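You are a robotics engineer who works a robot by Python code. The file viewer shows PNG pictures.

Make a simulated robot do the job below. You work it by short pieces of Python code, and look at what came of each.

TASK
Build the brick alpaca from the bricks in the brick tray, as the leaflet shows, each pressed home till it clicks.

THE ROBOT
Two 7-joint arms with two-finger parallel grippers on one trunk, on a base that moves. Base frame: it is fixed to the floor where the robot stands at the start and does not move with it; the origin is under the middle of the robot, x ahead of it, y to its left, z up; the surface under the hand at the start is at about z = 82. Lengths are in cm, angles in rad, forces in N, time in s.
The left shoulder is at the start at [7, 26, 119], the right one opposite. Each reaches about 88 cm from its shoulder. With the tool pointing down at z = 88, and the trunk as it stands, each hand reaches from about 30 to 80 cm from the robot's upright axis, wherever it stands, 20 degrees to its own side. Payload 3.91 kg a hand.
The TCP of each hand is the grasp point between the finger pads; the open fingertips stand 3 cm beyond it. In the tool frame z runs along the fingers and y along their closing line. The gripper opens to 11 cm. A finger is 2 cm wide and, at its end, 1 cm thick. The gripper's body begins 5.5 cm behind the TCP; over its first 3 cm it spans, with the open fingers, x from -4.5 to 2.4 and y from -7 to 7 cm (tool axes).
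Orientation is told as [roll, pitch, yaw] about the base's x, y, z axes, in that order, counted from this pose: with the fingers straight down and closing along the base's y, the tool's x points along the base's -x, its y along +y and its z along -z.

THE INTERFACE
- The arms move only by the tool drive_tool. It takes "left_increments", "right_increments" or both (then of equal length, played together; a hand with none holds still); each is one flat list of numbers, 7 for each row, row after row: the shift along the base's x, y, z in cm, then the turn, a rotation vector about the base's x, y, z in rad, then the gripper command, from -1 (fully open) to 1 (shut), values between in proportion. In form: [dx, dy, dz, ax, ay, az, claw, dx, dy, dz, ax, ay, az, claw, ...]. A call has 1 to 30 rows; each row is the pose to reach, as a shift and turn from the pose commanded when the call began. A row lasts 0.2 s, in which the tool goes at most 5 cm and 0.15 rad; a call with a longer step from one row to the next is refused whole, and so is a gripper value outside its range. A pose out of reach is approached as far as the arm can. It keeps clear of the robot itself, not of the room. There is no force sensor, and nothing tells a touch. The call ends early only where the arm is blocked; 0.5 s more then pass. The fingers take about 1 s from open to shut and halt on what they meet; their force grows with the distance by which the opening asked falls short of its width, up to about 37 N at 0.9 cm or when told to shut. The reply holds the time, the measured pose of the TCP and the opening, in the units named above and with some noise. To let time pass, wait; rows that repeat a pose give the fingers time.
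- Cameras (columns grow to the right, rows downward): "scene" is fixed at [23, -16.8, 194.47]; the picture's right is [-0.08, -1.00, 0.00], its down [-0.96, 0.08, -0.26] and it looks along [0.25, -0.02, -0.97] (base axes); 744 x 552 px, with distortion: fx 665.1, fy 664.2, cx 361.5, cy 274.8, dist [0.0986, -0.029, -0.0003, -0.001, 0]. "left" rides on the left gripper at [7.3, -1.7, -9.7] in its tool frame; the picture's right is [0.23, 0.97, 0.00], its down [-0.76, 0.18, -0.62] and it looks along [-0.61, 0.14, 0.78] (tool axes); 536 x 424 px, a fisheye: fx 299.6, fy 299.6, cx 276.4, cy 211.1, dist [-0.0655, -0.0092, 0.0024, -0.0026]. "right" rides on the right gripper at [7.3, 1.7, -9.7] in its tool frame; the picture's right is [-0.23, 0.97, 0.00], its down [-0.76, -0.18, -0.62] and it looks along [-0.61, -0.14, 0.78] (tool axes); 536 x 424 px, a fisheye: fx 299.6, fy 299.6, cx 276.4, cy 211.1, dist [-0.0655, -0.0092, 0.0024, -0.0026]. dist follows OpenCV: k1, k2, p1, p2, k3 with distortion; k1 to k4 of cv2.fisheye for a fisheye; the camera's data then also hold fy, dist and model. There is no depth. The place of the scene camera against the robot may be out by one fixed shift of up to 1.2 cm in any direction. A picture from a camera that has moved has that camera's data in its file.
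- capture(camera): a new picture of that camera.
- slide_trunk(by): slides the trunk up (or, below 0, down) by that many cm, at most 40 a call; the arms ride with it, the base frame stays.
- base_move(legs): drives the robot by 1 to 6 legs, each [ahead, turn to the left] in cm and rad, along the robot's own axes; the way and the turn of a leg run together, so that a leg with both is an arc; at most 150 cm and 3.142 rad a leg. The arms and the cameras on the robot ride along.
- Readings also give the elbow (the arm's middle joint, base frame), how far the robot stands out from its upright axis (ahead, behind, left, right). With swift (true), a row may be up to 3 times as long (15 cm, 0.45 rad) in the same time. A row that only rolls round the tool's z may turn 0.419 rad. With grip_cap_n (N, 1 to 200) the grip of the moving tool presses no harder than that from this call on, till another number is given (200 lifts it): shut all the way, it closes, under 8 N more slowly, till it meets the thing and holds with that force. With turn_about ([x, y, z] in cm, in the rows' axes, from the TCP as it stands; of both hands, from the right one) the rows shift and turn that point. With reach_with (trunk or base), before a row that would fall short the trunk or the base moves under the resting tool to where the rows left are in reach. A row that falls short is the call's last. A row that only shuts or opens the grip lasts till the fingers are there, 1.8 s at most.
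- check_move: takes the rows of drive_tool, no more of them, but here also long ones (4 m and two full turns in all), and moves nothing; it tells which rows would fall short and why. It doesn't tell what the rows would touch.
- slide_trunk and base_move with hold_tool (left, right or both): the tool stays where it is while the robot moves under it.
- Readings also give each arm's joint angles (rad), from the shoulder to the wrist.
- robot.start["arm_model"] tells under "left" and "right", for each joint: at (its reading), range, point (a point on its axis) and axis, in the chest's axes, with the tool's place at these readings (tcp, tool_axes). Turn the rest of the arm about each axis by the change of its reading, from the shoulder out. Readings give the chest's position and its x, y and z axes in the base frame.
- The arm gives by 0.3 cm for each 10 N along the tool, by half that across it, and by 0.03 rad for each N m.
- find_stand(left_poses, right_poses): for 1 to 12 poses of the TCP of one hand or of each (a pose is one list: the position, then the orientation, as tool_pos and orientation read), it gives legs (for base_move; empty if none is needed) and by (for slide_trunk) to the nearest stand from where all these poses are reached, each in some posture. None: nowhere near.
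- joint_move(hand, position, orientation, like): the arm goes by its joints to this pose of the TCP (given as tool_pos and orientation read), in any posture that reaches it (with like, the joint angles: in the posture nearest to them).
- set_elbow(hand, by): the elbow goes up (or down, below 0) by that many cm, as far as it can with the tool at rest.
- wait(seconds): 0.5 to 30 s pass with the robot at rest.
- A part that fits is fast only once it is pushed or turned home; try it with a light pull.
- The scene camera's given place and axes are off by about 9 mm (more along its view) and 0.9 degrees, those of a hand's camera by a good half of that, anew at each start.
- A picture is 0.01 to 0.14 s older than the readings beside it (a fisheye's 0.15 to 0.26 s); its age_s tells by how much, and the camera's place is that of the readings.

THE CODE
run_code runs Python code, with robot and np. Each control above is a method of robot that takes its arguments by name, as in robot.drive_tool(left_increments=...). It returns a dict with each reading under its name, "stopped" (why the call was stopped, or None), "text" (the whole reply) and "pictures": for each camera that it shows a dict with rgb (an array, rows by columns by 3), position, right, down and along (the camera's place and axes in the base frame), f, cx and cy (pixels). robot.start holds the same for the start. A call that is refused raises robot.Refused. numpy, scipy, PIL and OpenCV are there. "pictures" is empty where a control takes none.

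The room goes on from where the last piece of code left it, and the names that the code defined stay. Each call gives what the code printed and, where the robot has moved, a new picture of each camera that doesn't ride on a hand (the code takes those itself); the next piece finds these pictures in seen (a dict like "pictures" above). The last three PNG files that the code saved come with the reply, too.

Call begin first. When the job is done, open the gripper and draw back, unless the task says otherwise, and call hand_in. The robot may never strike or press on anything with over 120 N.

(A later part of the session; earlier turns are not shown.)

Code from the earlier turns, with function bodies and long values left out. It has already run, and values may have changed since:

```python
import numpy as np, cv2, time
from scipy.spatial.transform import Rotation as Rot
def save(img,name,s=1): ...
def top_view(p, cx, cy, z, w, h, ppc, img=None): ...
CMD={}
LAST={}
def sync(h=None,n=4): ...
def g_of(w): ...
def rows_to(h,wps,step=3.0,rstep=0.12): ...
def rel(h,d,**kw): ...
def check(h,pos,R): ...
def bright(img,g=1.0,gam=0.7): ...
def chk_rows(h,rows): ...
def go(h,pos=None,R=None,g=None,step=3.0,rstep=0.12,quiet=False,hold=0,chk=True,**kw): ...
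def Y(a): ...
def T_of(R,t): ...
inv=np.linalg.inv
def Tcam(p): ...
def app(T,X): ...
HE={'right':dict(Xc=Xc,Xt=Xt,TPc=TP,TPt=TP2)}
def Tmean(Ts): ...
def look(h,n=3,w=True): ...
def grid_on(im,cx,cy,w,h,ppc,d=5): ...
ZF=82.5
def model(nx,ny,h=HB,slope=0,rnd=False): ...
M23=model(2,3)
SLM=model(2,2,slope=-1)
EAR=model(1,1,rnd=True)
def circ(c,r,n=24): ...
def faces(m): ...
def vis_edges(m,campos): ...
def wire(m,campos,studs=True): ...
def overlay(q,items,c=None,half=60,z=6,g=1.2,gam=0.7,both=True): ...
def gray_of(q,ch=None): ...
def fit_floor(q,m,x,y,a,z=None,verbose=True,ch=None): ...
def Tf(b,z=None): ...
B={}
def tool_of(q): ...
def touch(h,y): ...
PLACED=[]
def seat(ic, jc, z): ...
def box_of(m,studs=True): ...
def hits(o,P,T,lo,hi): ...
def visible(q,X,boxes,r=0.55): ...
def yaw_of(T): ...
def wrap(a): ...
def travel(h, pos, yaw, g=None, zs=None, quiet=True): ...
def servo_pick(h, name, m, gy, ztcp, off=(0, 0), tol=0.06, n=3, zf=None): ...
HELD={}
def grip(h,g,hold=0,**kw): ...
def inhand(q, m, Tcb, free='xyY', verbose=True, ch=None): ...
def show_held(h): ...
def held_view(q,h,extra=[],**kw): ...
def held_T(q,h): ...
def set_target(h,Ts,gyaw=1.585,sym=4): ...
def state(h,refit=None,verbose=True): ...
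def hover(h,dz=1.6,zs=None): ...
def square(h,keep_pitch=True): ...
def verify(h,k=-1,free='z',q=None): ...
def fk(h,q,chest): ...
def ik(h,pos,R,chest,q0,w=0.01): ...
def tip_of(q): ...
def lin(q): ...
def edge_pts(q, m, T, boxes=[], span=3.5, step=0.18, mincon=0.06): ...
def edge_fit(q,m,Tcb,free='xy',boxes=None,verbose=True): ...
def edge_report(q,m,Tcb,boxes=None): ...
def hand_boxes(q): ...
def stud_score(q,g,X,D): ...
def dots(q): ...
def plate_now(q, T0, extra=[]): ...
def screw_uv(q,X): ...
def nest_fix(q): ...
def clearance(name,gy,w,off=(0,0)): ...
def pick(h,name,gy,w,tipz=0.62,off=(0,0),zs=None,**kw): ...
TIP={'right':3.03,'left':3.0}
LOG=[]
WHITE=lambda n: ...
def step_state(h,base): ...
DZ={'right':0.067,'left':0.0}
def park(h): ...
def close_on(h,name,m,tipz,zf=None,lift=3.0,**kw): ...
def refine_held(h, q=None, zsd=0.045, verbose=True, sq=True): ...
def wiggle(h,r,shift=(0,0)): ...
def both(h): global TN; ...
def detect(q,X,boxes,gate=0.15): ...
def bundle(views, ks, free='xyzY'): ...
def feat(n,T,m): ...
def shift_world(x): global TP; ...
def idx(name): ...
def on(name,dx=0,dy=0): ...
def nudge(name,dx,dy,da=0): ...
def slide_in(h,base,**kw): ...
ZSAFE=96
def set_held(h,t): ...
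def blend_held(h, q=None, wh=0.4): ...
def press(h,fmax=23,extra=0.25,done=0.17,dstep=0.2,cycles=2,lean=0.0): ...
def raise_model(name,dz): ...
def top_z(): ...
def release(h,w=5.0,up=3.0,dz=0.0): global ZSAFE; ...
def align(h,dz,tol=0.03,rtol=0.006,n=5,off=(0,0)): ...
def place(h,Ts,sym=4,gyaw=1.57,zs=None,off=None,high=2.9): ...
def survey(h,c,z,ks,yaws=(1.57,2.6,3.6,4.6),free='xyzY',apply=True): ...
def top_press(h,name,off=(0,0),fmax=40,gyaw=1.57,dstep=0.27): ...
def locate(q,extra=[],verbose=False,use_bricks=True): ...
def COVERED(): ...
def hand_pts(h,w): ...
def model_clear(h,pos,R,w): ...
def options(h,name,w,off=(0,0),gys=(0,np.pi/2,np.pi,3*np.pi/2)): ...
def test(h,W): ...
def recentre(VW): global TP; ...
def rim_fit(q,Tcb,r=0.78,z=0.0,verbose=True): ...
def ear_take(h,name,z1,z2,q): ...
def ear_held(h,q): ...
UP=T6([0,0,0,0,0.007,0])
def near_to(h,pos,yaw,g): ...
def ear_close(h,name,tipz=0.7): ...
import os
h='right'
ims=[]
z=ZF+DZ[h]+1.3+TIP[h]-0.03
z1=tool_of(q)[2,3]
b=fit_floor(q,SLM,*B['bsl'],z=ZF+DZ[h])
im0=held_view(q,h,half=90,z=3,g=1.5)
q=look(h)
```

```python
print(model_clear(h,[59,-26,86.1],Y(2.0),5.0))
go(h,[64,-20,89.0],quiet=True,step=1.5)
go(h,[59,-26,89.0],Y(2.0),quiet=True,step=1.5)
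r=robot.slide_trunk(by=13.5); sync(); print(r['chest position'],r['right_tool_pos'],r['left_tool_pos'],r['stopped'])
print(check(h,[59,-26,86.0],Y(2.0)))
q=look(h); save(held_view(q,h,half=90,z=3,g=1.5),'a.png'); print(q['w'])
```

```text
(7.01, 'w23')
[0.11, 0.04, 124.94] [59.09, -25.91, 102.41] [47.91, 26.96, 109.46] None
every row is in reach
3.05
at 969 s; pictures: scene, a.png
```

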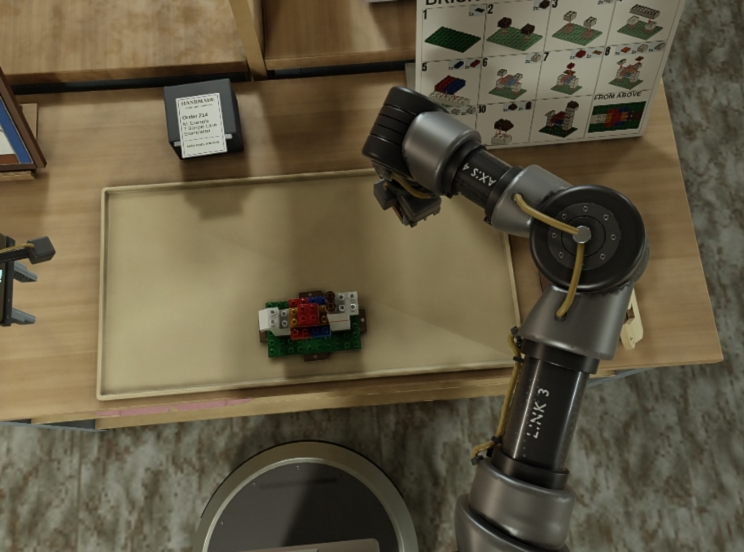

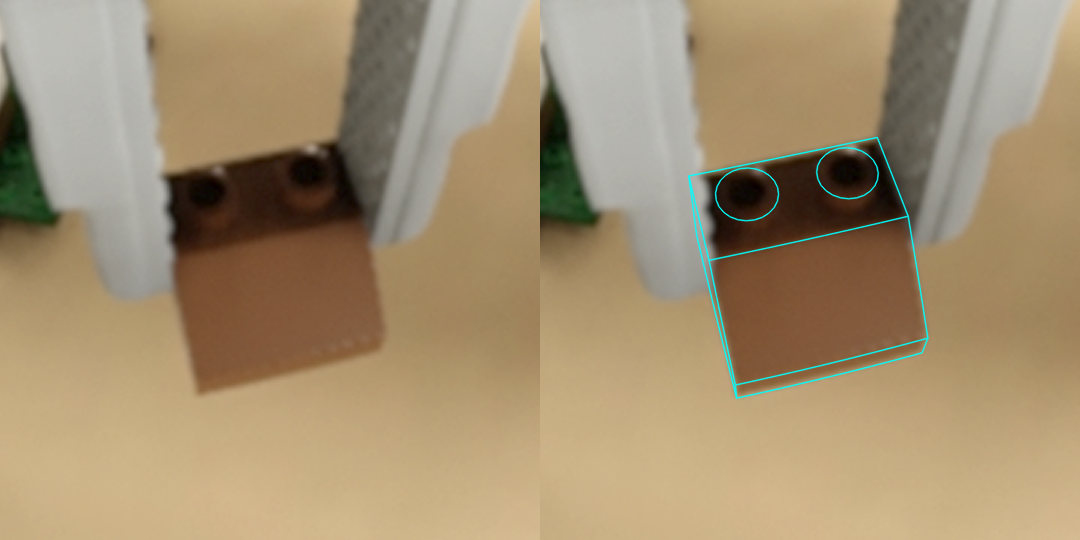

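```python
go(h,[59,-26,88.0],Y(2.0),quiet=True,step=2)
for k in range(2):
    q=look(h); zb=held_T(q,h)[2,3]; d=(ZF+DZ[h]+(0.3 if k==0 else 0.0))-zb; print('brick z',zb); rel(h,[0,0,d],quiet=True,step=0.5)
q=look(h); T=held_T(q,h); print('brick z',T[2,3],'tool-cmd',tool_of(q)[2,3]-CMD[h][0][2])
B['bsl']=np.array([T[0,3],T[1,3],yaw_of(T)]); grip(h,g_of(5.0),hold=1); del HELD[h]
rel(h,[0,0,1.6],quiet=True,step=0.8)
q=look(h,6); b=fit_floor(q,SLM,*B['bsl'],z=ZF+DZ[h]); B['bsl']=b
save(overlay(q,[(Tf(b,ZF+DZ[h]),SLM)],half=90,z=4,g=1.4),'a.png')
```

```text
brick z 83.78668643133413
brick z 82.72340888093221
brick z 82.55487199684026 tool-cmd 0.009099921501757535
fit x 59.18 y -26.58 yaw 0.433 score 0.62 n 2/2 res 0.010 scale 1.017
at 976 s; pictures: scene, a.png
```

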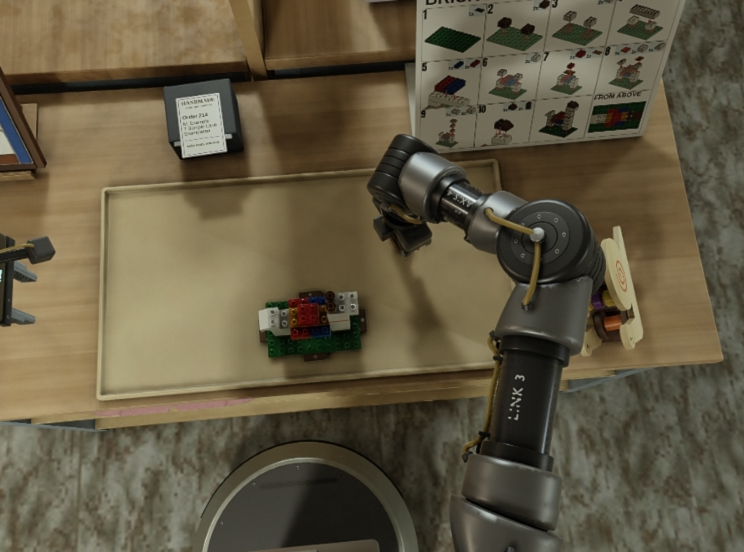

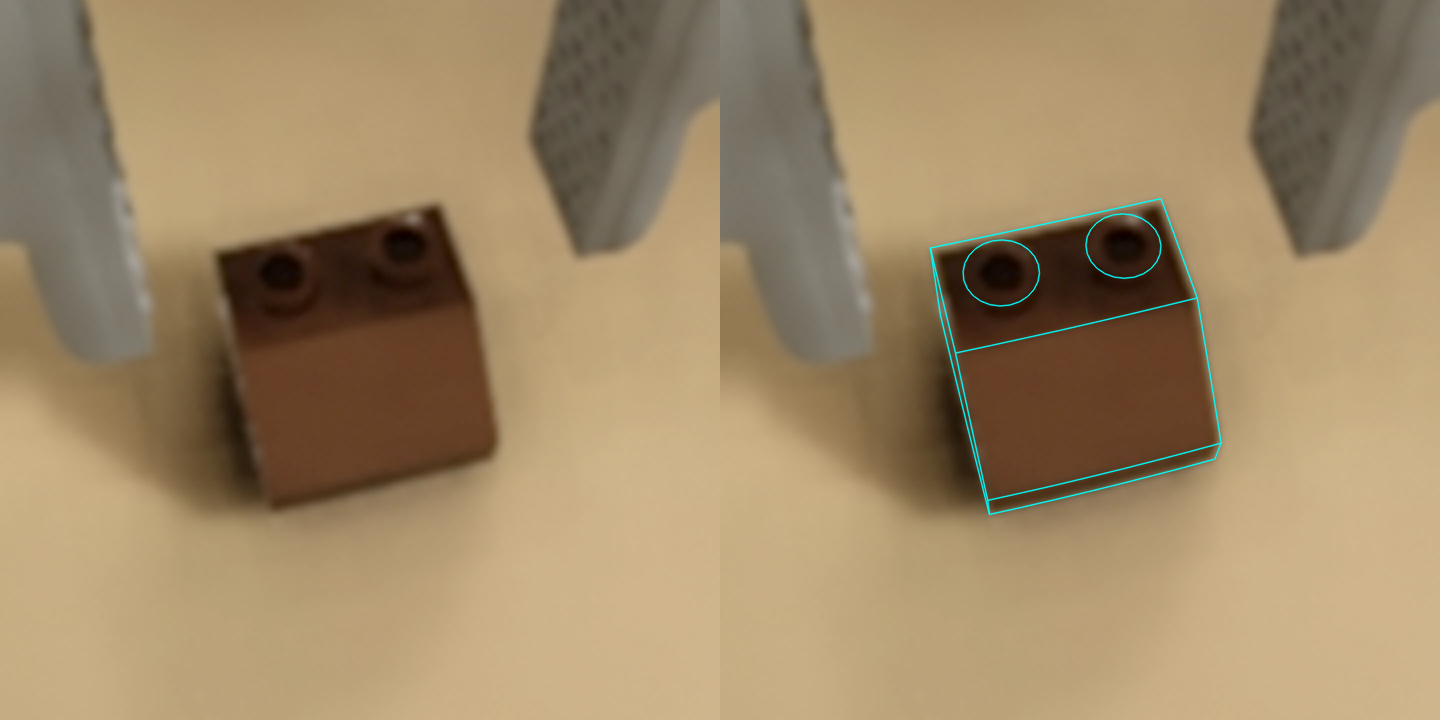

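```python
q=servo_pick(h,'bsl',SLM,np.pi/2,88.4,(0,0.5),tol=0.08,zf=ZF+DZ[h])
q=close_on(h,'bsl',SLM,0.6)
im0=held_view(q,h,half=90,z=4,g=1.5)
q=blend_held(h,q); edge_report(q,SLM,HELD[h]['Tcb'])
save(held_view(q,h,half=90,z=4,g=1.5),'a.png')
print(sorted(n for n in os.listdir('/workdir') if n.endswith('.png')))
for L in LOG:
    print(L['name'],L['h'],(HE[L['h']]['Xt']@L['Tcb'])[:3,3].round(3),(HE[L['h']]['Xt']@L['true'])[:3,3].round(3))
```

```text
fit x 59.18 y -26.58 yaw 0.426 score 0.63 n 2/2 res 0.008 scale 1.014
  err [-0.   -0.18 -0.14] [ 0.002 -0.001 -0.001]
fit x 59.20 y -26.56 yaw 0.420 score 0.61 n 2/2 res 0.010 scale 1.017
  err [ 0.01  0.04 -0.06] [ 0.001 -0.001 -0.006]
TCP z 86.17 (aim 86.17)
fit x 59.23 y -26.49 yaw 0.414 score 0.68 n 2/2 res 0.003 scale 1.005
width 3.07 TCP z 86.16
fit x 59.19 y -26.58 yaw 0.402 score 0.66 n 2/2 res 0.017 scale 1.030
held bsl in tool axes [0.489 0.034 3.597] angles [ 0.0005 -0.0012 -1.5951]
edges [0.426 0.001 3.66 ] holes z 3.660 pick z 3.597 | at z: edges [0.435 0.004 3.644] holes [0.447 0.008 3.644]
held bsl in tool axes [0.44  0.003 3.644] angles [ 0.0005  0.     -1.5708]
  edge at [-1.6 -1.   0. ] n 5 outward px -0.21 sd 0.15 first/last -0.09 -0.31
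  edge at [-1.6 -1.6  0.2] n 1 outward px 0.49 sd 0.00 first/last 0.49 0.49
  edge at [-1.6 -1.1  1. ] n 5 outward px 0.74 sd 0.14 first/last 0.72 0.89
  edge at [ 0.  -1.6  0. ] n 16 outward px -0.09 sd 0.13 first/last -0.37 -0.09
  edge at [ 1.6 -1.6  0.2] n 1 outward px -0.46 sd 0.00 first/last -0.46 -0.46
  edge at [ 1.4 -1.6  0.6] n 1 outward px 1.69 sd 0.00 first/last 1.69 1.69
  edge at [ 1.6 -1.1  1. ] n 5 outward px -0.13 sd 0.08 first/last -0.09 -0.19
  edge at [-0.6  0.   1.9] n 7 outward px -0.80 sd 0.14 first/last -0.97 -0.69
  edge at [0.1 1.6 1.9] n 1 outward px -0.44 sd 0.00 first/last -0.44 -0.44
[]
w7 right [-0.133  0.017  3.643] [-0.119  0.007  3.652]
w6 right [-0.146 -0.018  3.679] [-0.117 -0.003  3.622]
long left [ 0.066 -0.044  3.581] [ 0.098 -0.005  3.586]
blue left [-0.081 -0.038  3.69 ] [-0.101 -0.028  3.751]
red right [-0.033  0.003  3.692] [-0.031 -0.008  3.672]
w5 right [0.183 0.007 3.671] [ 0.168 -0.003  3.706]
w4 left [ 0.016 -0.037  3.602] [ 0.04  -0.021  3.577]
yel right [0.066 0.003 3.425] [ 0.068 -0.002  3.505]
r22 right [0.082 0.002 3.714] [ 0.088 -0.001  3.715]
wsl right [-0.468  0.003  3.57 ] [-0.464 -0.018  3.601]
w1 left [ 0.024 -0.032  3.613] [ 0.047 -0.035  3.592]
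ora left [-0.074 -0.033  3.172] [-0.059 -0.017  3.195]
w3 left [-0.06  -0.026  3.55 ] [-0.04  -0.014  3.562]
w2 right [-0.11   0.003  3.548] [-0.133 -0.006  3.539]
w23 right [-0.729  0.007  3.649] [-0.709  0.048  3.606]
e2 right [-0.034  0.006  3.625] [-0.069  0.026  3.721]
e1 right [0.039 0.003 3.723] [0.01  0.024 3.765]
at 982 s; pictures: scene, a.png
```

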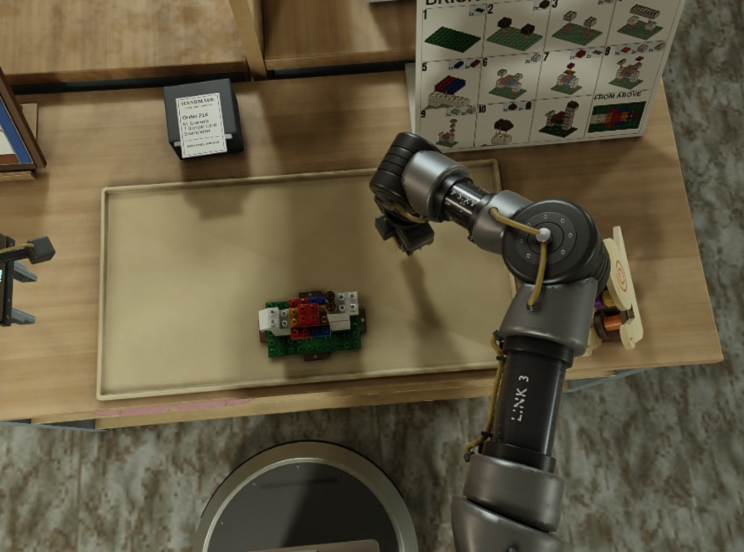

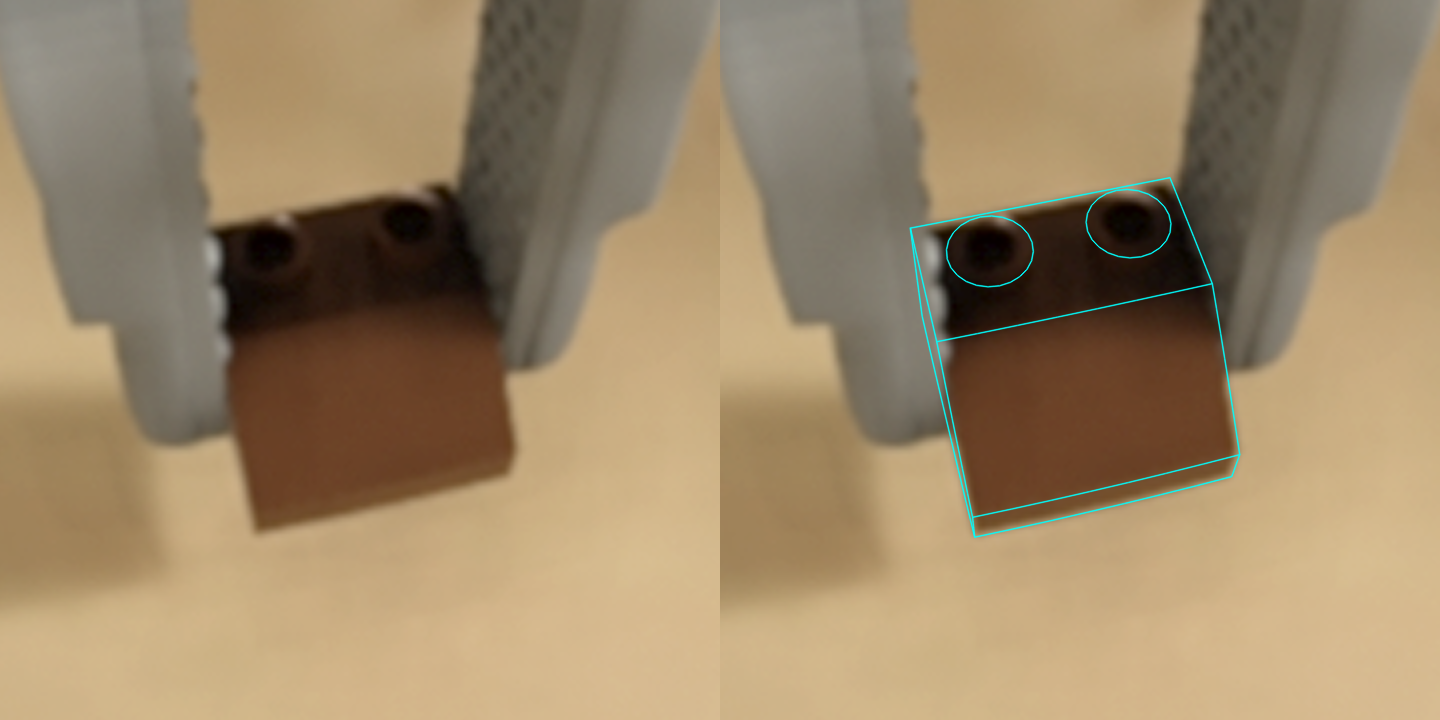

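```python
set_held(h,[0.452,0.003,3.62])
EDG=['w23','w2']
Ts=on('w23',0,-0.5)@UP; print(UP.round(3)); set_target(h,Ts,1.57,1)
H=HELD[h]; print('seat',Ts[:3,3].round(2),yaw_of(Ts),'clear',model_clear(h,H['Tt'][:3,3],H['Tt'][:3,:3],3.1),model_clear(h,H['Tt'][:3,3],H['Tt'][:3,:3],5.0))
for n,T,m in PLACED[-5:]: print(n,T[:3,3].round(2),round(yaw_of(T),3))
print('ZSAFE',ZSAFE)
go(h,[59,-26,ZSAFE],quiet=True,step=2.5)
go(h,[45,-30,ZSAFE],Y(1.57),quiet=True,step=2.5)
ims=[robot.capture(camera='scene')['pictures']['scene']['rgb'].astype(float) for k in range(8)]
im=np.mean(ims,0).astype(np.uint8); save(bright(im[0:160,410:690],1.3,0.8),'s.png',5)
```

```text
held bsl in tool axes [0.452 0.003 3.62 ] angles [ 0.0005  0.     -1.5708]
[[ 1.     0.     0.007  0.   ]
 [ 0.     1.     0.     0.   ]
 [-0.007  0.     1.     0.   ]
 [ 0.     0.     0.     1.   ]]
tool at seat [ 45.29 -15.72 102.76] yaw 1.569
seat [ 45.31 -16.17  99.14] -0.00187012834903778 clear (0.05, 'e1') (0.9, 'e1')
w3 [ 45.37 -14.57  93.38] -0.002
w2 [ 45.35 -14.57  95.3 ] -0.002
w23 [ 45.33 -15.37  97.22] -0.002
e2 [ 44.51 -13.77  99.18] -0.002
e1 [ 46.11 -13.77  99.19] -0.002
ZSAFE 107.07181859246926
at 986 s; pictures: scene, s.png
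```

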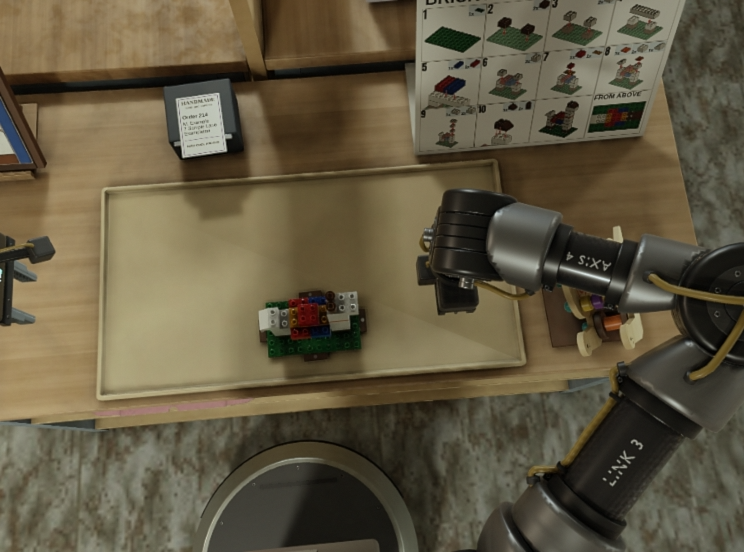

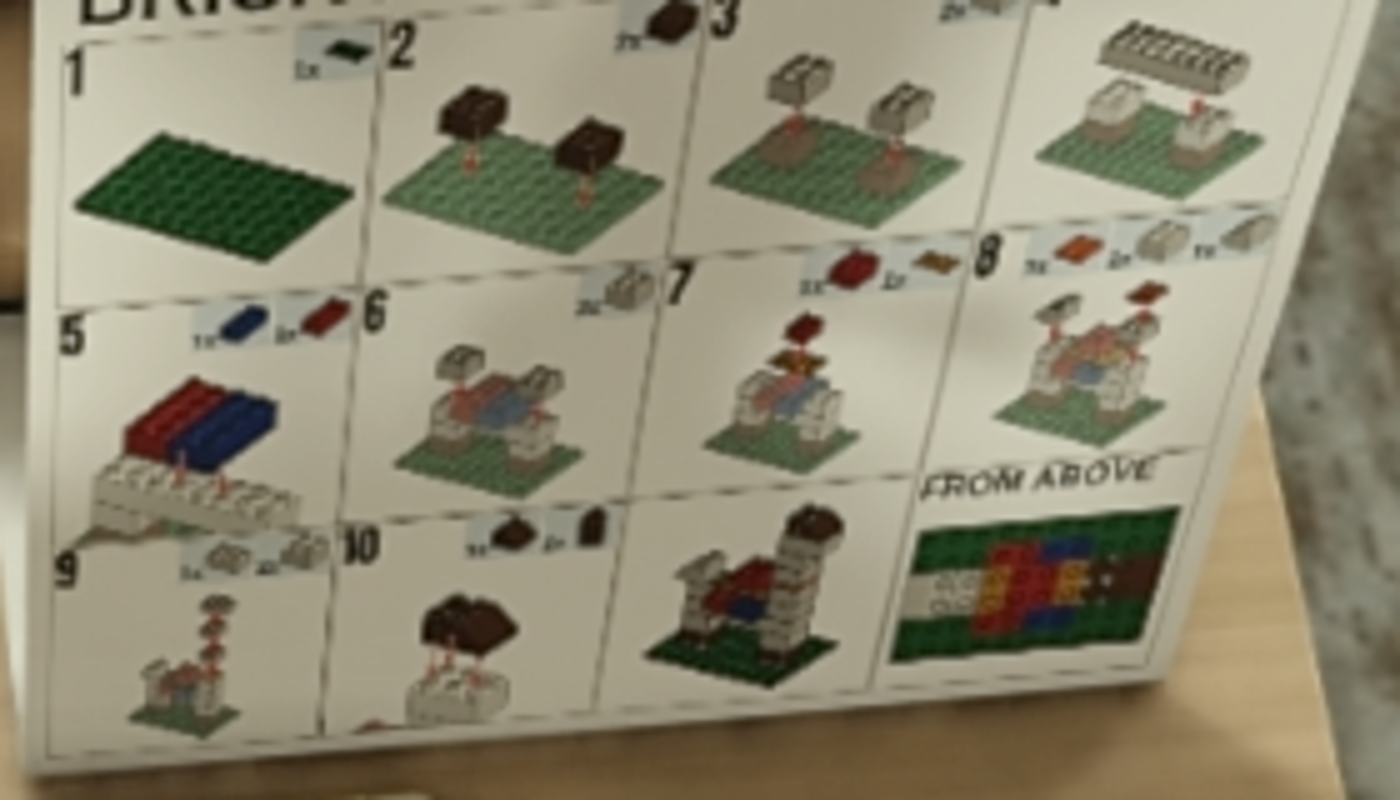

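```python
off=(0,-0.2); high=3.0
travel(h,H['Tt'][:3,3]+[off[0],off[1],high],H['gy']); q,e,er=align(h,high,tol=0.07,n=4,off=off)
print(q.get('ne'),q.get('eres'))
save(np.vstack([held_view(q,h,extra=[(PLACED[idx('w23')][1],M23)],half=110,z=3,g=1.3)]),'a.png'); save(dots(q),'b.png')
```

```text
brick-seat [ 0.07  -0.341  2.899] [ 0.006   0.0098 -0.0013] studs 6 res 0.29 z over cmd -0.10 read z 105.79 w 3.07
  brick-seat [ 0.12  -0.131  3.015] [-0.0041 -0.0024  0.0019] studs 6 res 0.31 z over cmd -0.04 read z 105.90 w 3.07
  brick-seat [-0.081 -0.157  3.038] [-0.0022 -0.0016  0.    ] studs 7 res 0.37 z over cmd -0.02 read z 105.87 w 3.07
  brick-seat [-0.019 -0.222  2.991] [-0.0042 -0.0004 -0.0003] studs 10 res 0.34 z over cmd -0.04 read z 105.83 w 3.07
34 0.325705387053282
at 992 s; pictures: scene, a.png, b.png
```

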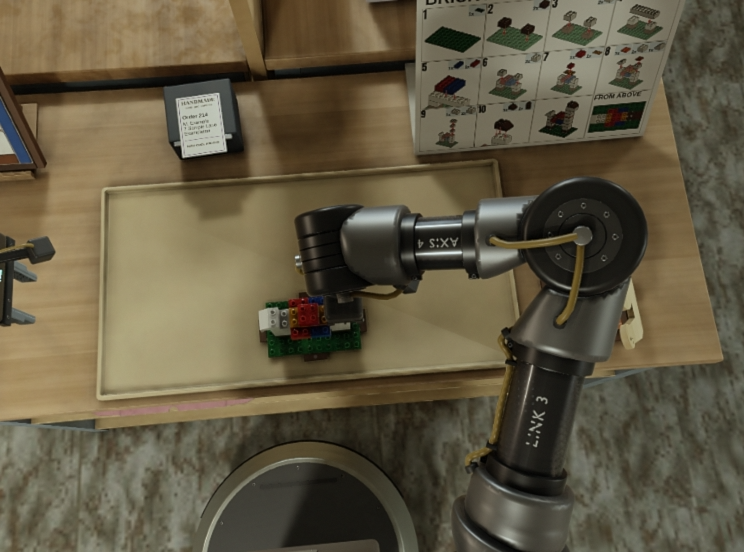

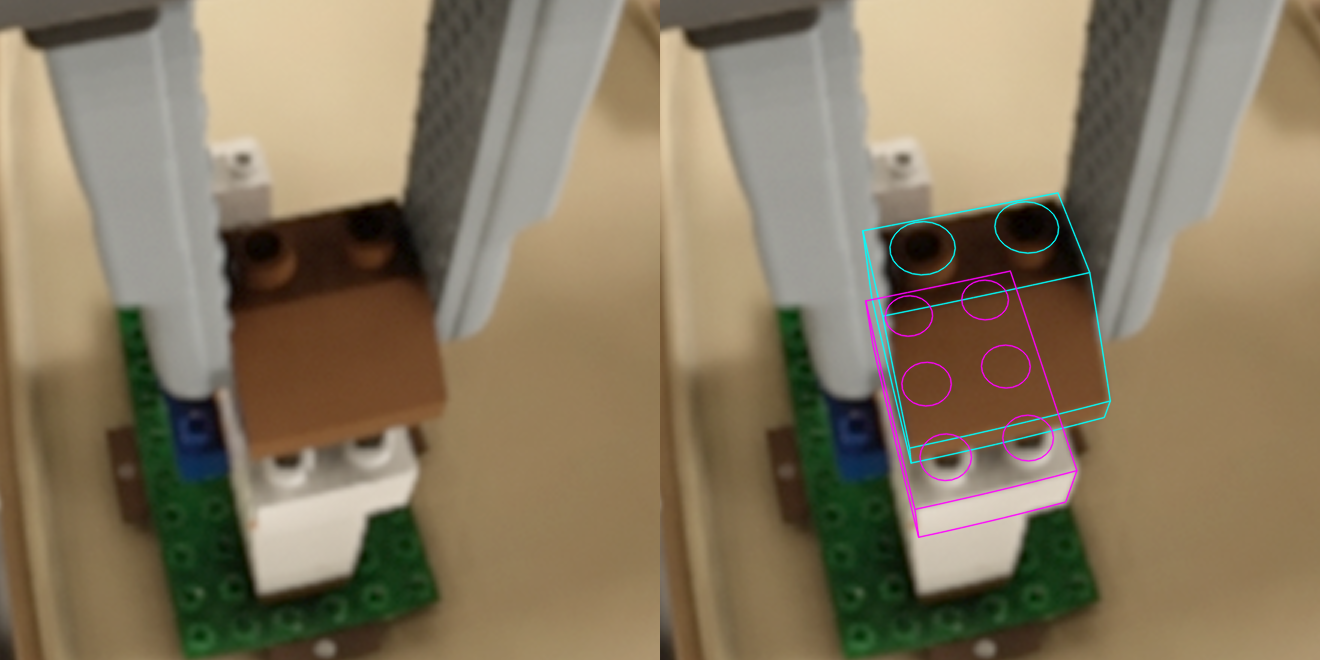

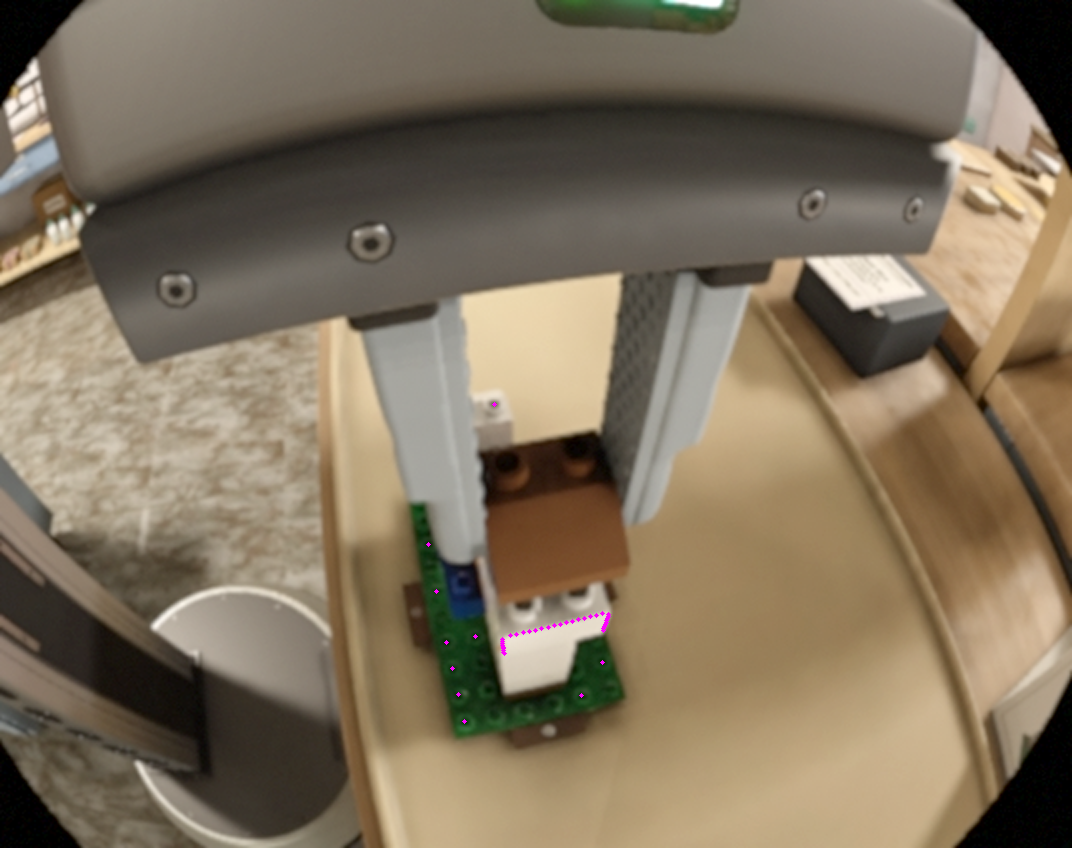

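```python
rel(h,[0,0,0.8-high],quiet=True,step=0.5); q,e,er=state(h)
assert e[2]<1.1
q,e,er=align(h,0.68,tol=0.035,n=7)
print(q.get('ne'),q.get('eres'))
edge_report(q,SLM,H['Tcb'])
save(np.vstack([held_view(q,h,extra=[(PLACED[idx('w23')][1],M23)],half=90,z=4,g=1.3)]),'a.png'); save(dots(q),'b.png')
```

```text
brick-seat [ 0.01  -0.218  0.791] [-0.0027 -0.     -0.0025] studs 11 res 0.30 z over cmd -0.04 read z 103.57 w 3.07
  brick-seat [ 0.009 -0.217  0.802] [-0.0038 -0.0003 -0.0016] studs 12 res 0.30 z over cmd -0.03 read z 103.58 w 3.07
  brick-seat [-0.073 -0.106  0.784] [-0.0043 -0.0006 -0.0016] studs 11 res 0.36 z over cmd 0.02 read z 103.59 w 3.07
  brick-seat [-0.01  -0.039  0.84 ] [-0.0039  0.0001 -0.0059] studs 11 res 0.29 z over cmd 0.13 read z 103.57 w 3.07
  brick-seat [0.032 0.004 0.644] [-0.0045 -0.0003 -0.0032] studs 12 res 0.29 z over cmd 0.05 read z 103.50 w 3.07
34 0.20049141376168608
  edge at [-1.6 -1.   0. ] n 5 outward px 1.03 sd 0.15 first/last 1.11 0.95
  edge at [-1.6 -1.6  0.2] n 1 outward px 1.34 sd 0.00 first/last 1.34 1.34
  edge at [-1.6 -1.1  1. ] n 5 outward px 1.80 sd 0.20 first/last 1.82 1.92
  edge at [ 1.  -1.6  0. ] n 5 outward px 0.56 sd 0.18 first/last 0.67 0.44
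  edge at [ 1.6 -1.6  0.2] n 1 outward px -0.63 sd 0.00 first/last -0.63 -0.63
  edge at [-0.2 -1.6  0.6] n 11 outward px -0.68 sd 0.67 first/last -0.64 0.62
  edge at [ 1.6 -1.1  1. ] n 5 outward px -0.41 sd 0.28 first/last -0.40 -0.71
  edge at [-0.   0.   1.9] n 13 outward px -0.40 sd 0.15 first/last -0.45 -0.68
  edge at [0.1 1.6 1.9] n 1 outward px -0.52 sd 0.00 first/last -0.52 -0.52
at 998 s; pictures: scene, a.png, b.png
```

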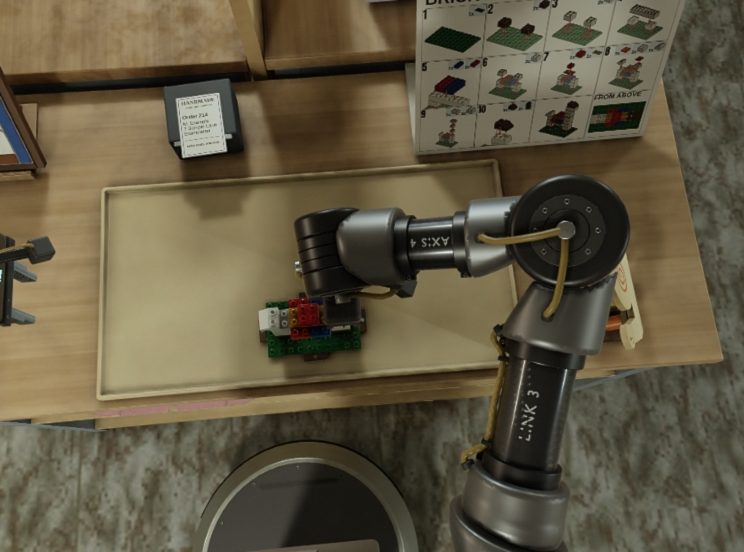

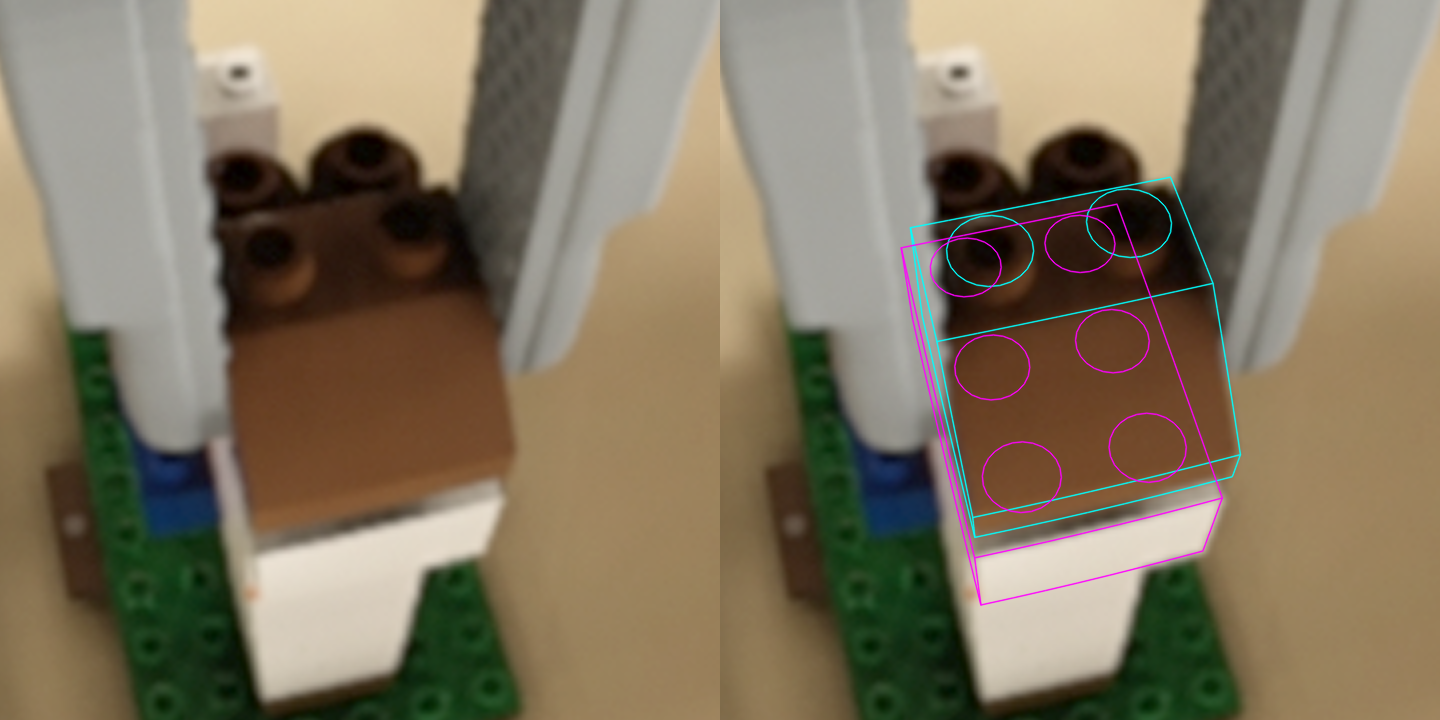

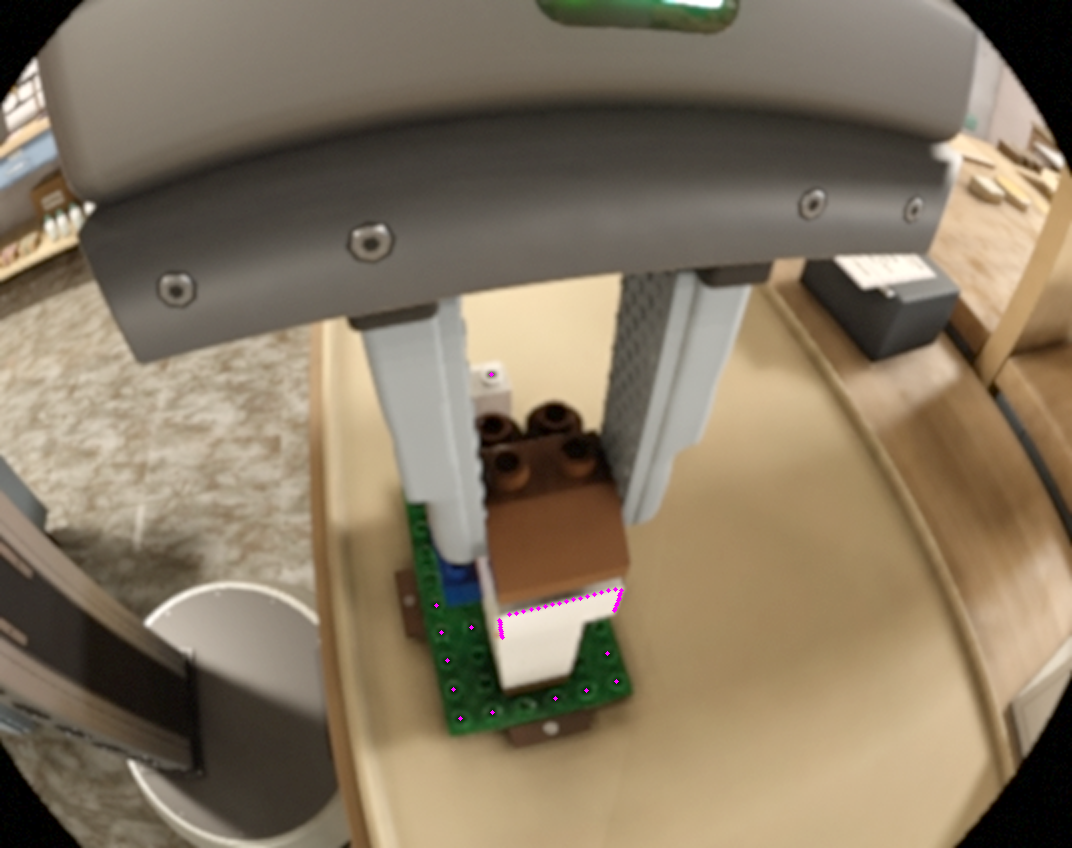

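```python
ok,q=press(h,fmax=23); print(ok)
save(np.vstack([held_view(q,h,extra=[(PLACED[idx('w23')][1],M23)],half=90,z=4,g=1.3)]),'a.png')
```

```text
z 0.634 xy [0.036 0.007] [-0.004  0.    -0.003] F~3 n 12 res 0.28
  z 0.388 xy [ 0.012 -0.025] [-0.003 -0.002 -0.003] F~2 n 13 res 0.30
  z 0.382 xy [ 0.003 -0.031] [-0.006 -0.001 -0.002] F~8 n 13 res 0.30
  z 0.331 xy [ 0.005 -0.023] [-0.008 -0.001 -0.   ] F~13 n 14 res 0.35
  z 0.070 xy [ 0.011 -0.014] [-0.006 -0.002 -0.   ] F~11 n 13 res 0.32
  z 0.091 xy [-0.002 -0.038] [-0.003 -0.002 -0.003] F~20 n 13 res 0.33
  seated pose in tool axes [0.414 0.001 3.711]
True
at 1004 s; pictures: scene, a.png
```

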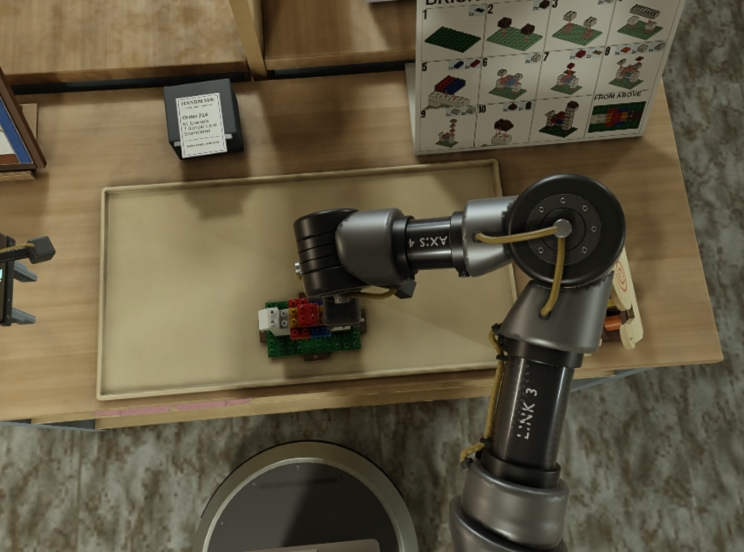

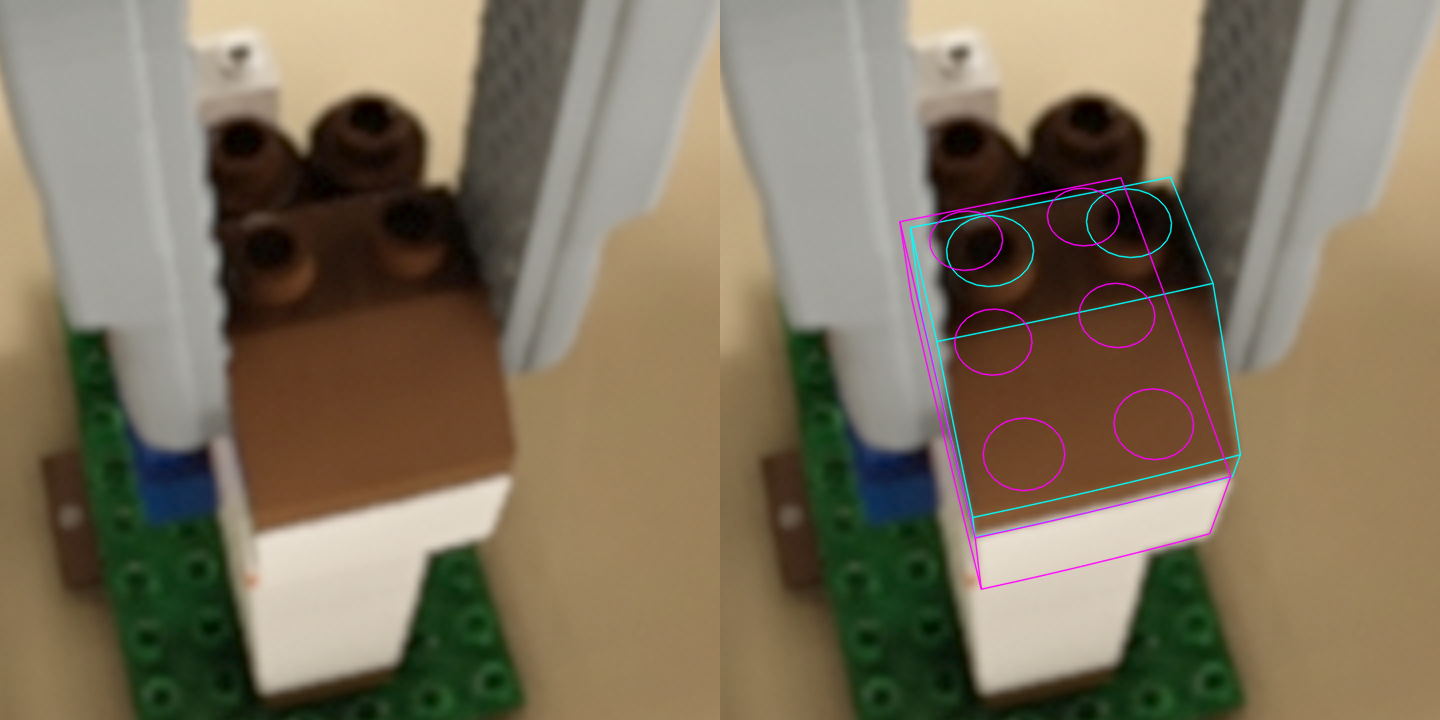

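```python
release(h,w=5.5,up=3.5)
q=locate(look(h,6),verbose=True)
im=overlay(q,[(PLACED[-1][1],SLM),(PLACED[idx('e1')][1],EAR),(PLACED[idx('e2')][1],EAR)],half=90,z=4,g=1.4)
save(im,'a.png')
go(h,[45.3,-15.7,ZSAFE+1],quiet=True,step=2)
print(LAST['r']['text'])
```

```text
studs 11 res 0.30 edge pts 16 0.33 shift [ 0.243 -0.104  0.031  0.004 -0.002 -0.002]
t: 1007.8
left_tool_pos: [47.9, 26.88, 109.35]
left_orientation: [0.001, 0.001, 1.571]
left_width: 4.75
left_joint angles: [2.152, 0.632, -2.096, 2.023, -1.223, 0.346, -1.81]
left_elbow: [34.7, 46.39, 142.14]
right_tool_pos: [45.05, -15.67, 108.13]
right_orientation: [-0.007, -0.002, 1.566]
right_width: 5.55
right_joint angles: [2.053, 0.398, -1.939, 2.087, -1.204, 0.295, 1.669]
right_elbow: [39.41, -38.07, 141.59]
right joints allow a turn about the tool's z of: [1.222, -4.712]
trunk travel left (down, up): [-76.8, 17.2]
robot x, y, heading: [-0.18, -0.16, 0.005]
stands out: [53.4, 28.4, 54.0, 45.1]
chest position: [0.01, -0.02, 125.85]
chest axes: [[1.0, 0.0, 0.0004], [0.0, 1.0, -0.0002], [-0.0004, 0.0002, 1.0]]
at 1008 s; pictures: scene, a.png
```

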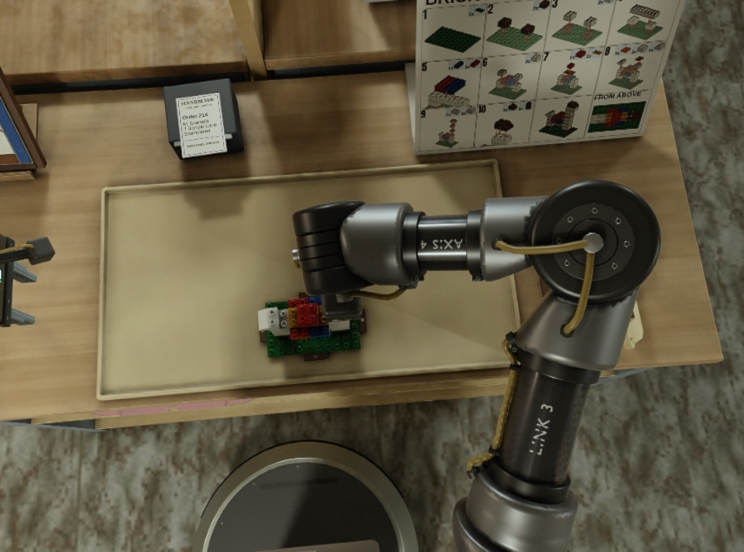

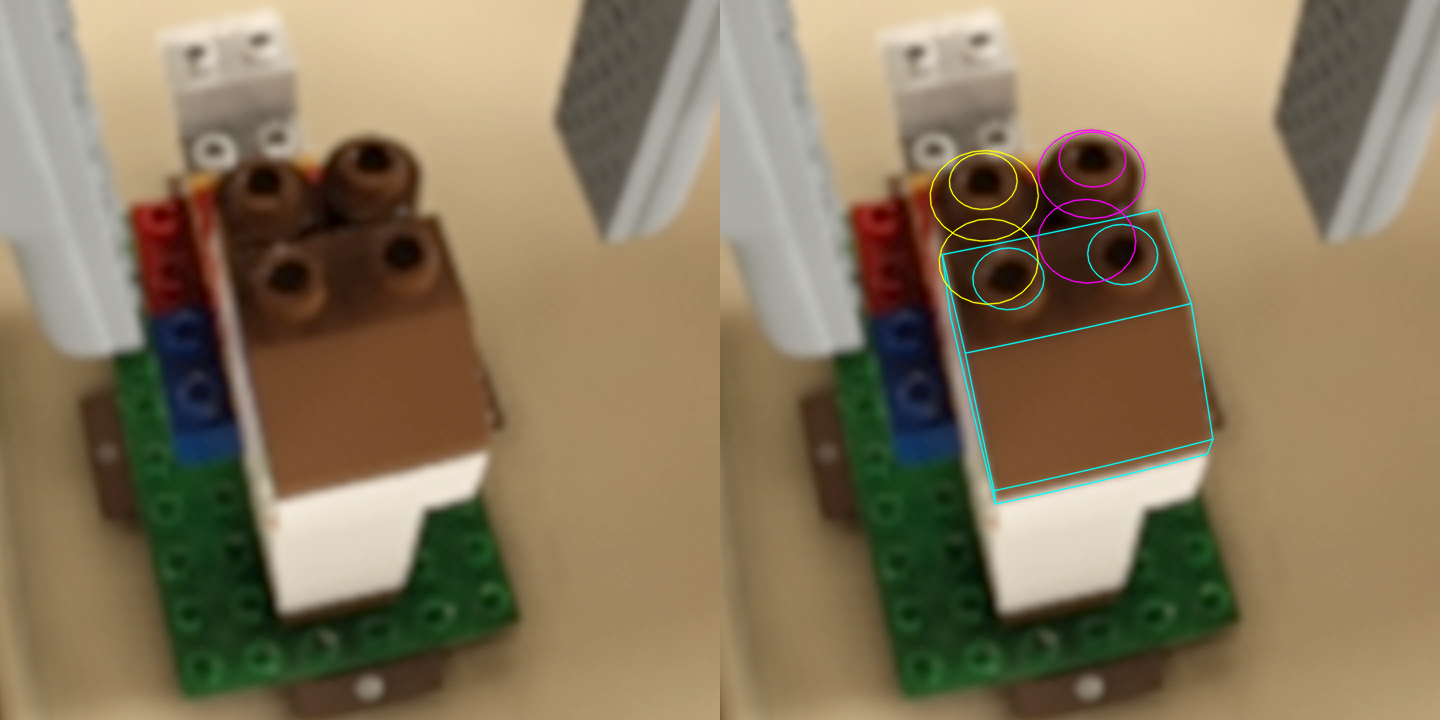

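```python
Rv=Rot.from_rotvec([0,0.4,0]).as_matrix()@Y(np.pi)
for p in ([56,-10,104],[56,-10,98],[56,-10,92]):
    P=app(T_of(Rv,p),hand_pts(h,11)); print(p,model_clear(h,p,Rv,11),'lowest',P[:,2].min().round(1),'max x',P[:,0].max().round(1))
W=[([56,-12,109],Y(2.4),-1),([56,-10,107],Y(np.pi),-1),([56,-10,104],Rv,-1),([56,-10,92],Rv,-1)]
rows=rows_to(h,W,2.5,0.12); print(len(rows),chk_rows(h,rows))
```

```text
[56, -10, 104] (6.9, 'bsl') lowest 100.8 max x 69.9
[56, -10, 98] (6.85, 'w2') lowest 94.8 max x 69.9
[56, -10, 92] (5.61, 'red') lowest 88.8 max x 69.9
23 every row is in reach
at 1008 s; pictures: scene
```

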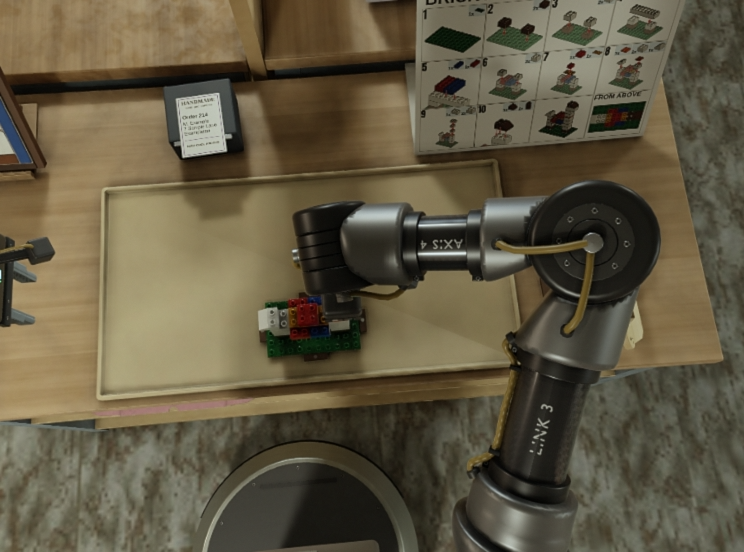

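```python
go(h,[56,-12,109],Y(2.4),g=-1,quiet=True,step=2); go(h,[56,-10,107],Y(np.pi),quiet=True,step=2); go(h,[56,-11,102],Rv,quiet=True,step=2)
qa=look(h,8); print(LAST['r']['right_elbow'],LAST['r']['stopped'])
go(h,[56,-10,94],Rv,quiet=True,step=1.5); qb=look(h,8); print(LAST['r']['right_elbow'],LAST['r']['stopped'])
save(bright(qa['rgb'],1.2,0.8)[::-1,::-1],'a.png',2); save(bright(qb['rgb'],1.2,0.8)[::-1,::-1],'b.png',2)
```

```text
[43.47, -22.03, 135.61] None
[44.69, -20.22, 128.55] None
at 1016 s; pictures: scene, a.png, b.png
```

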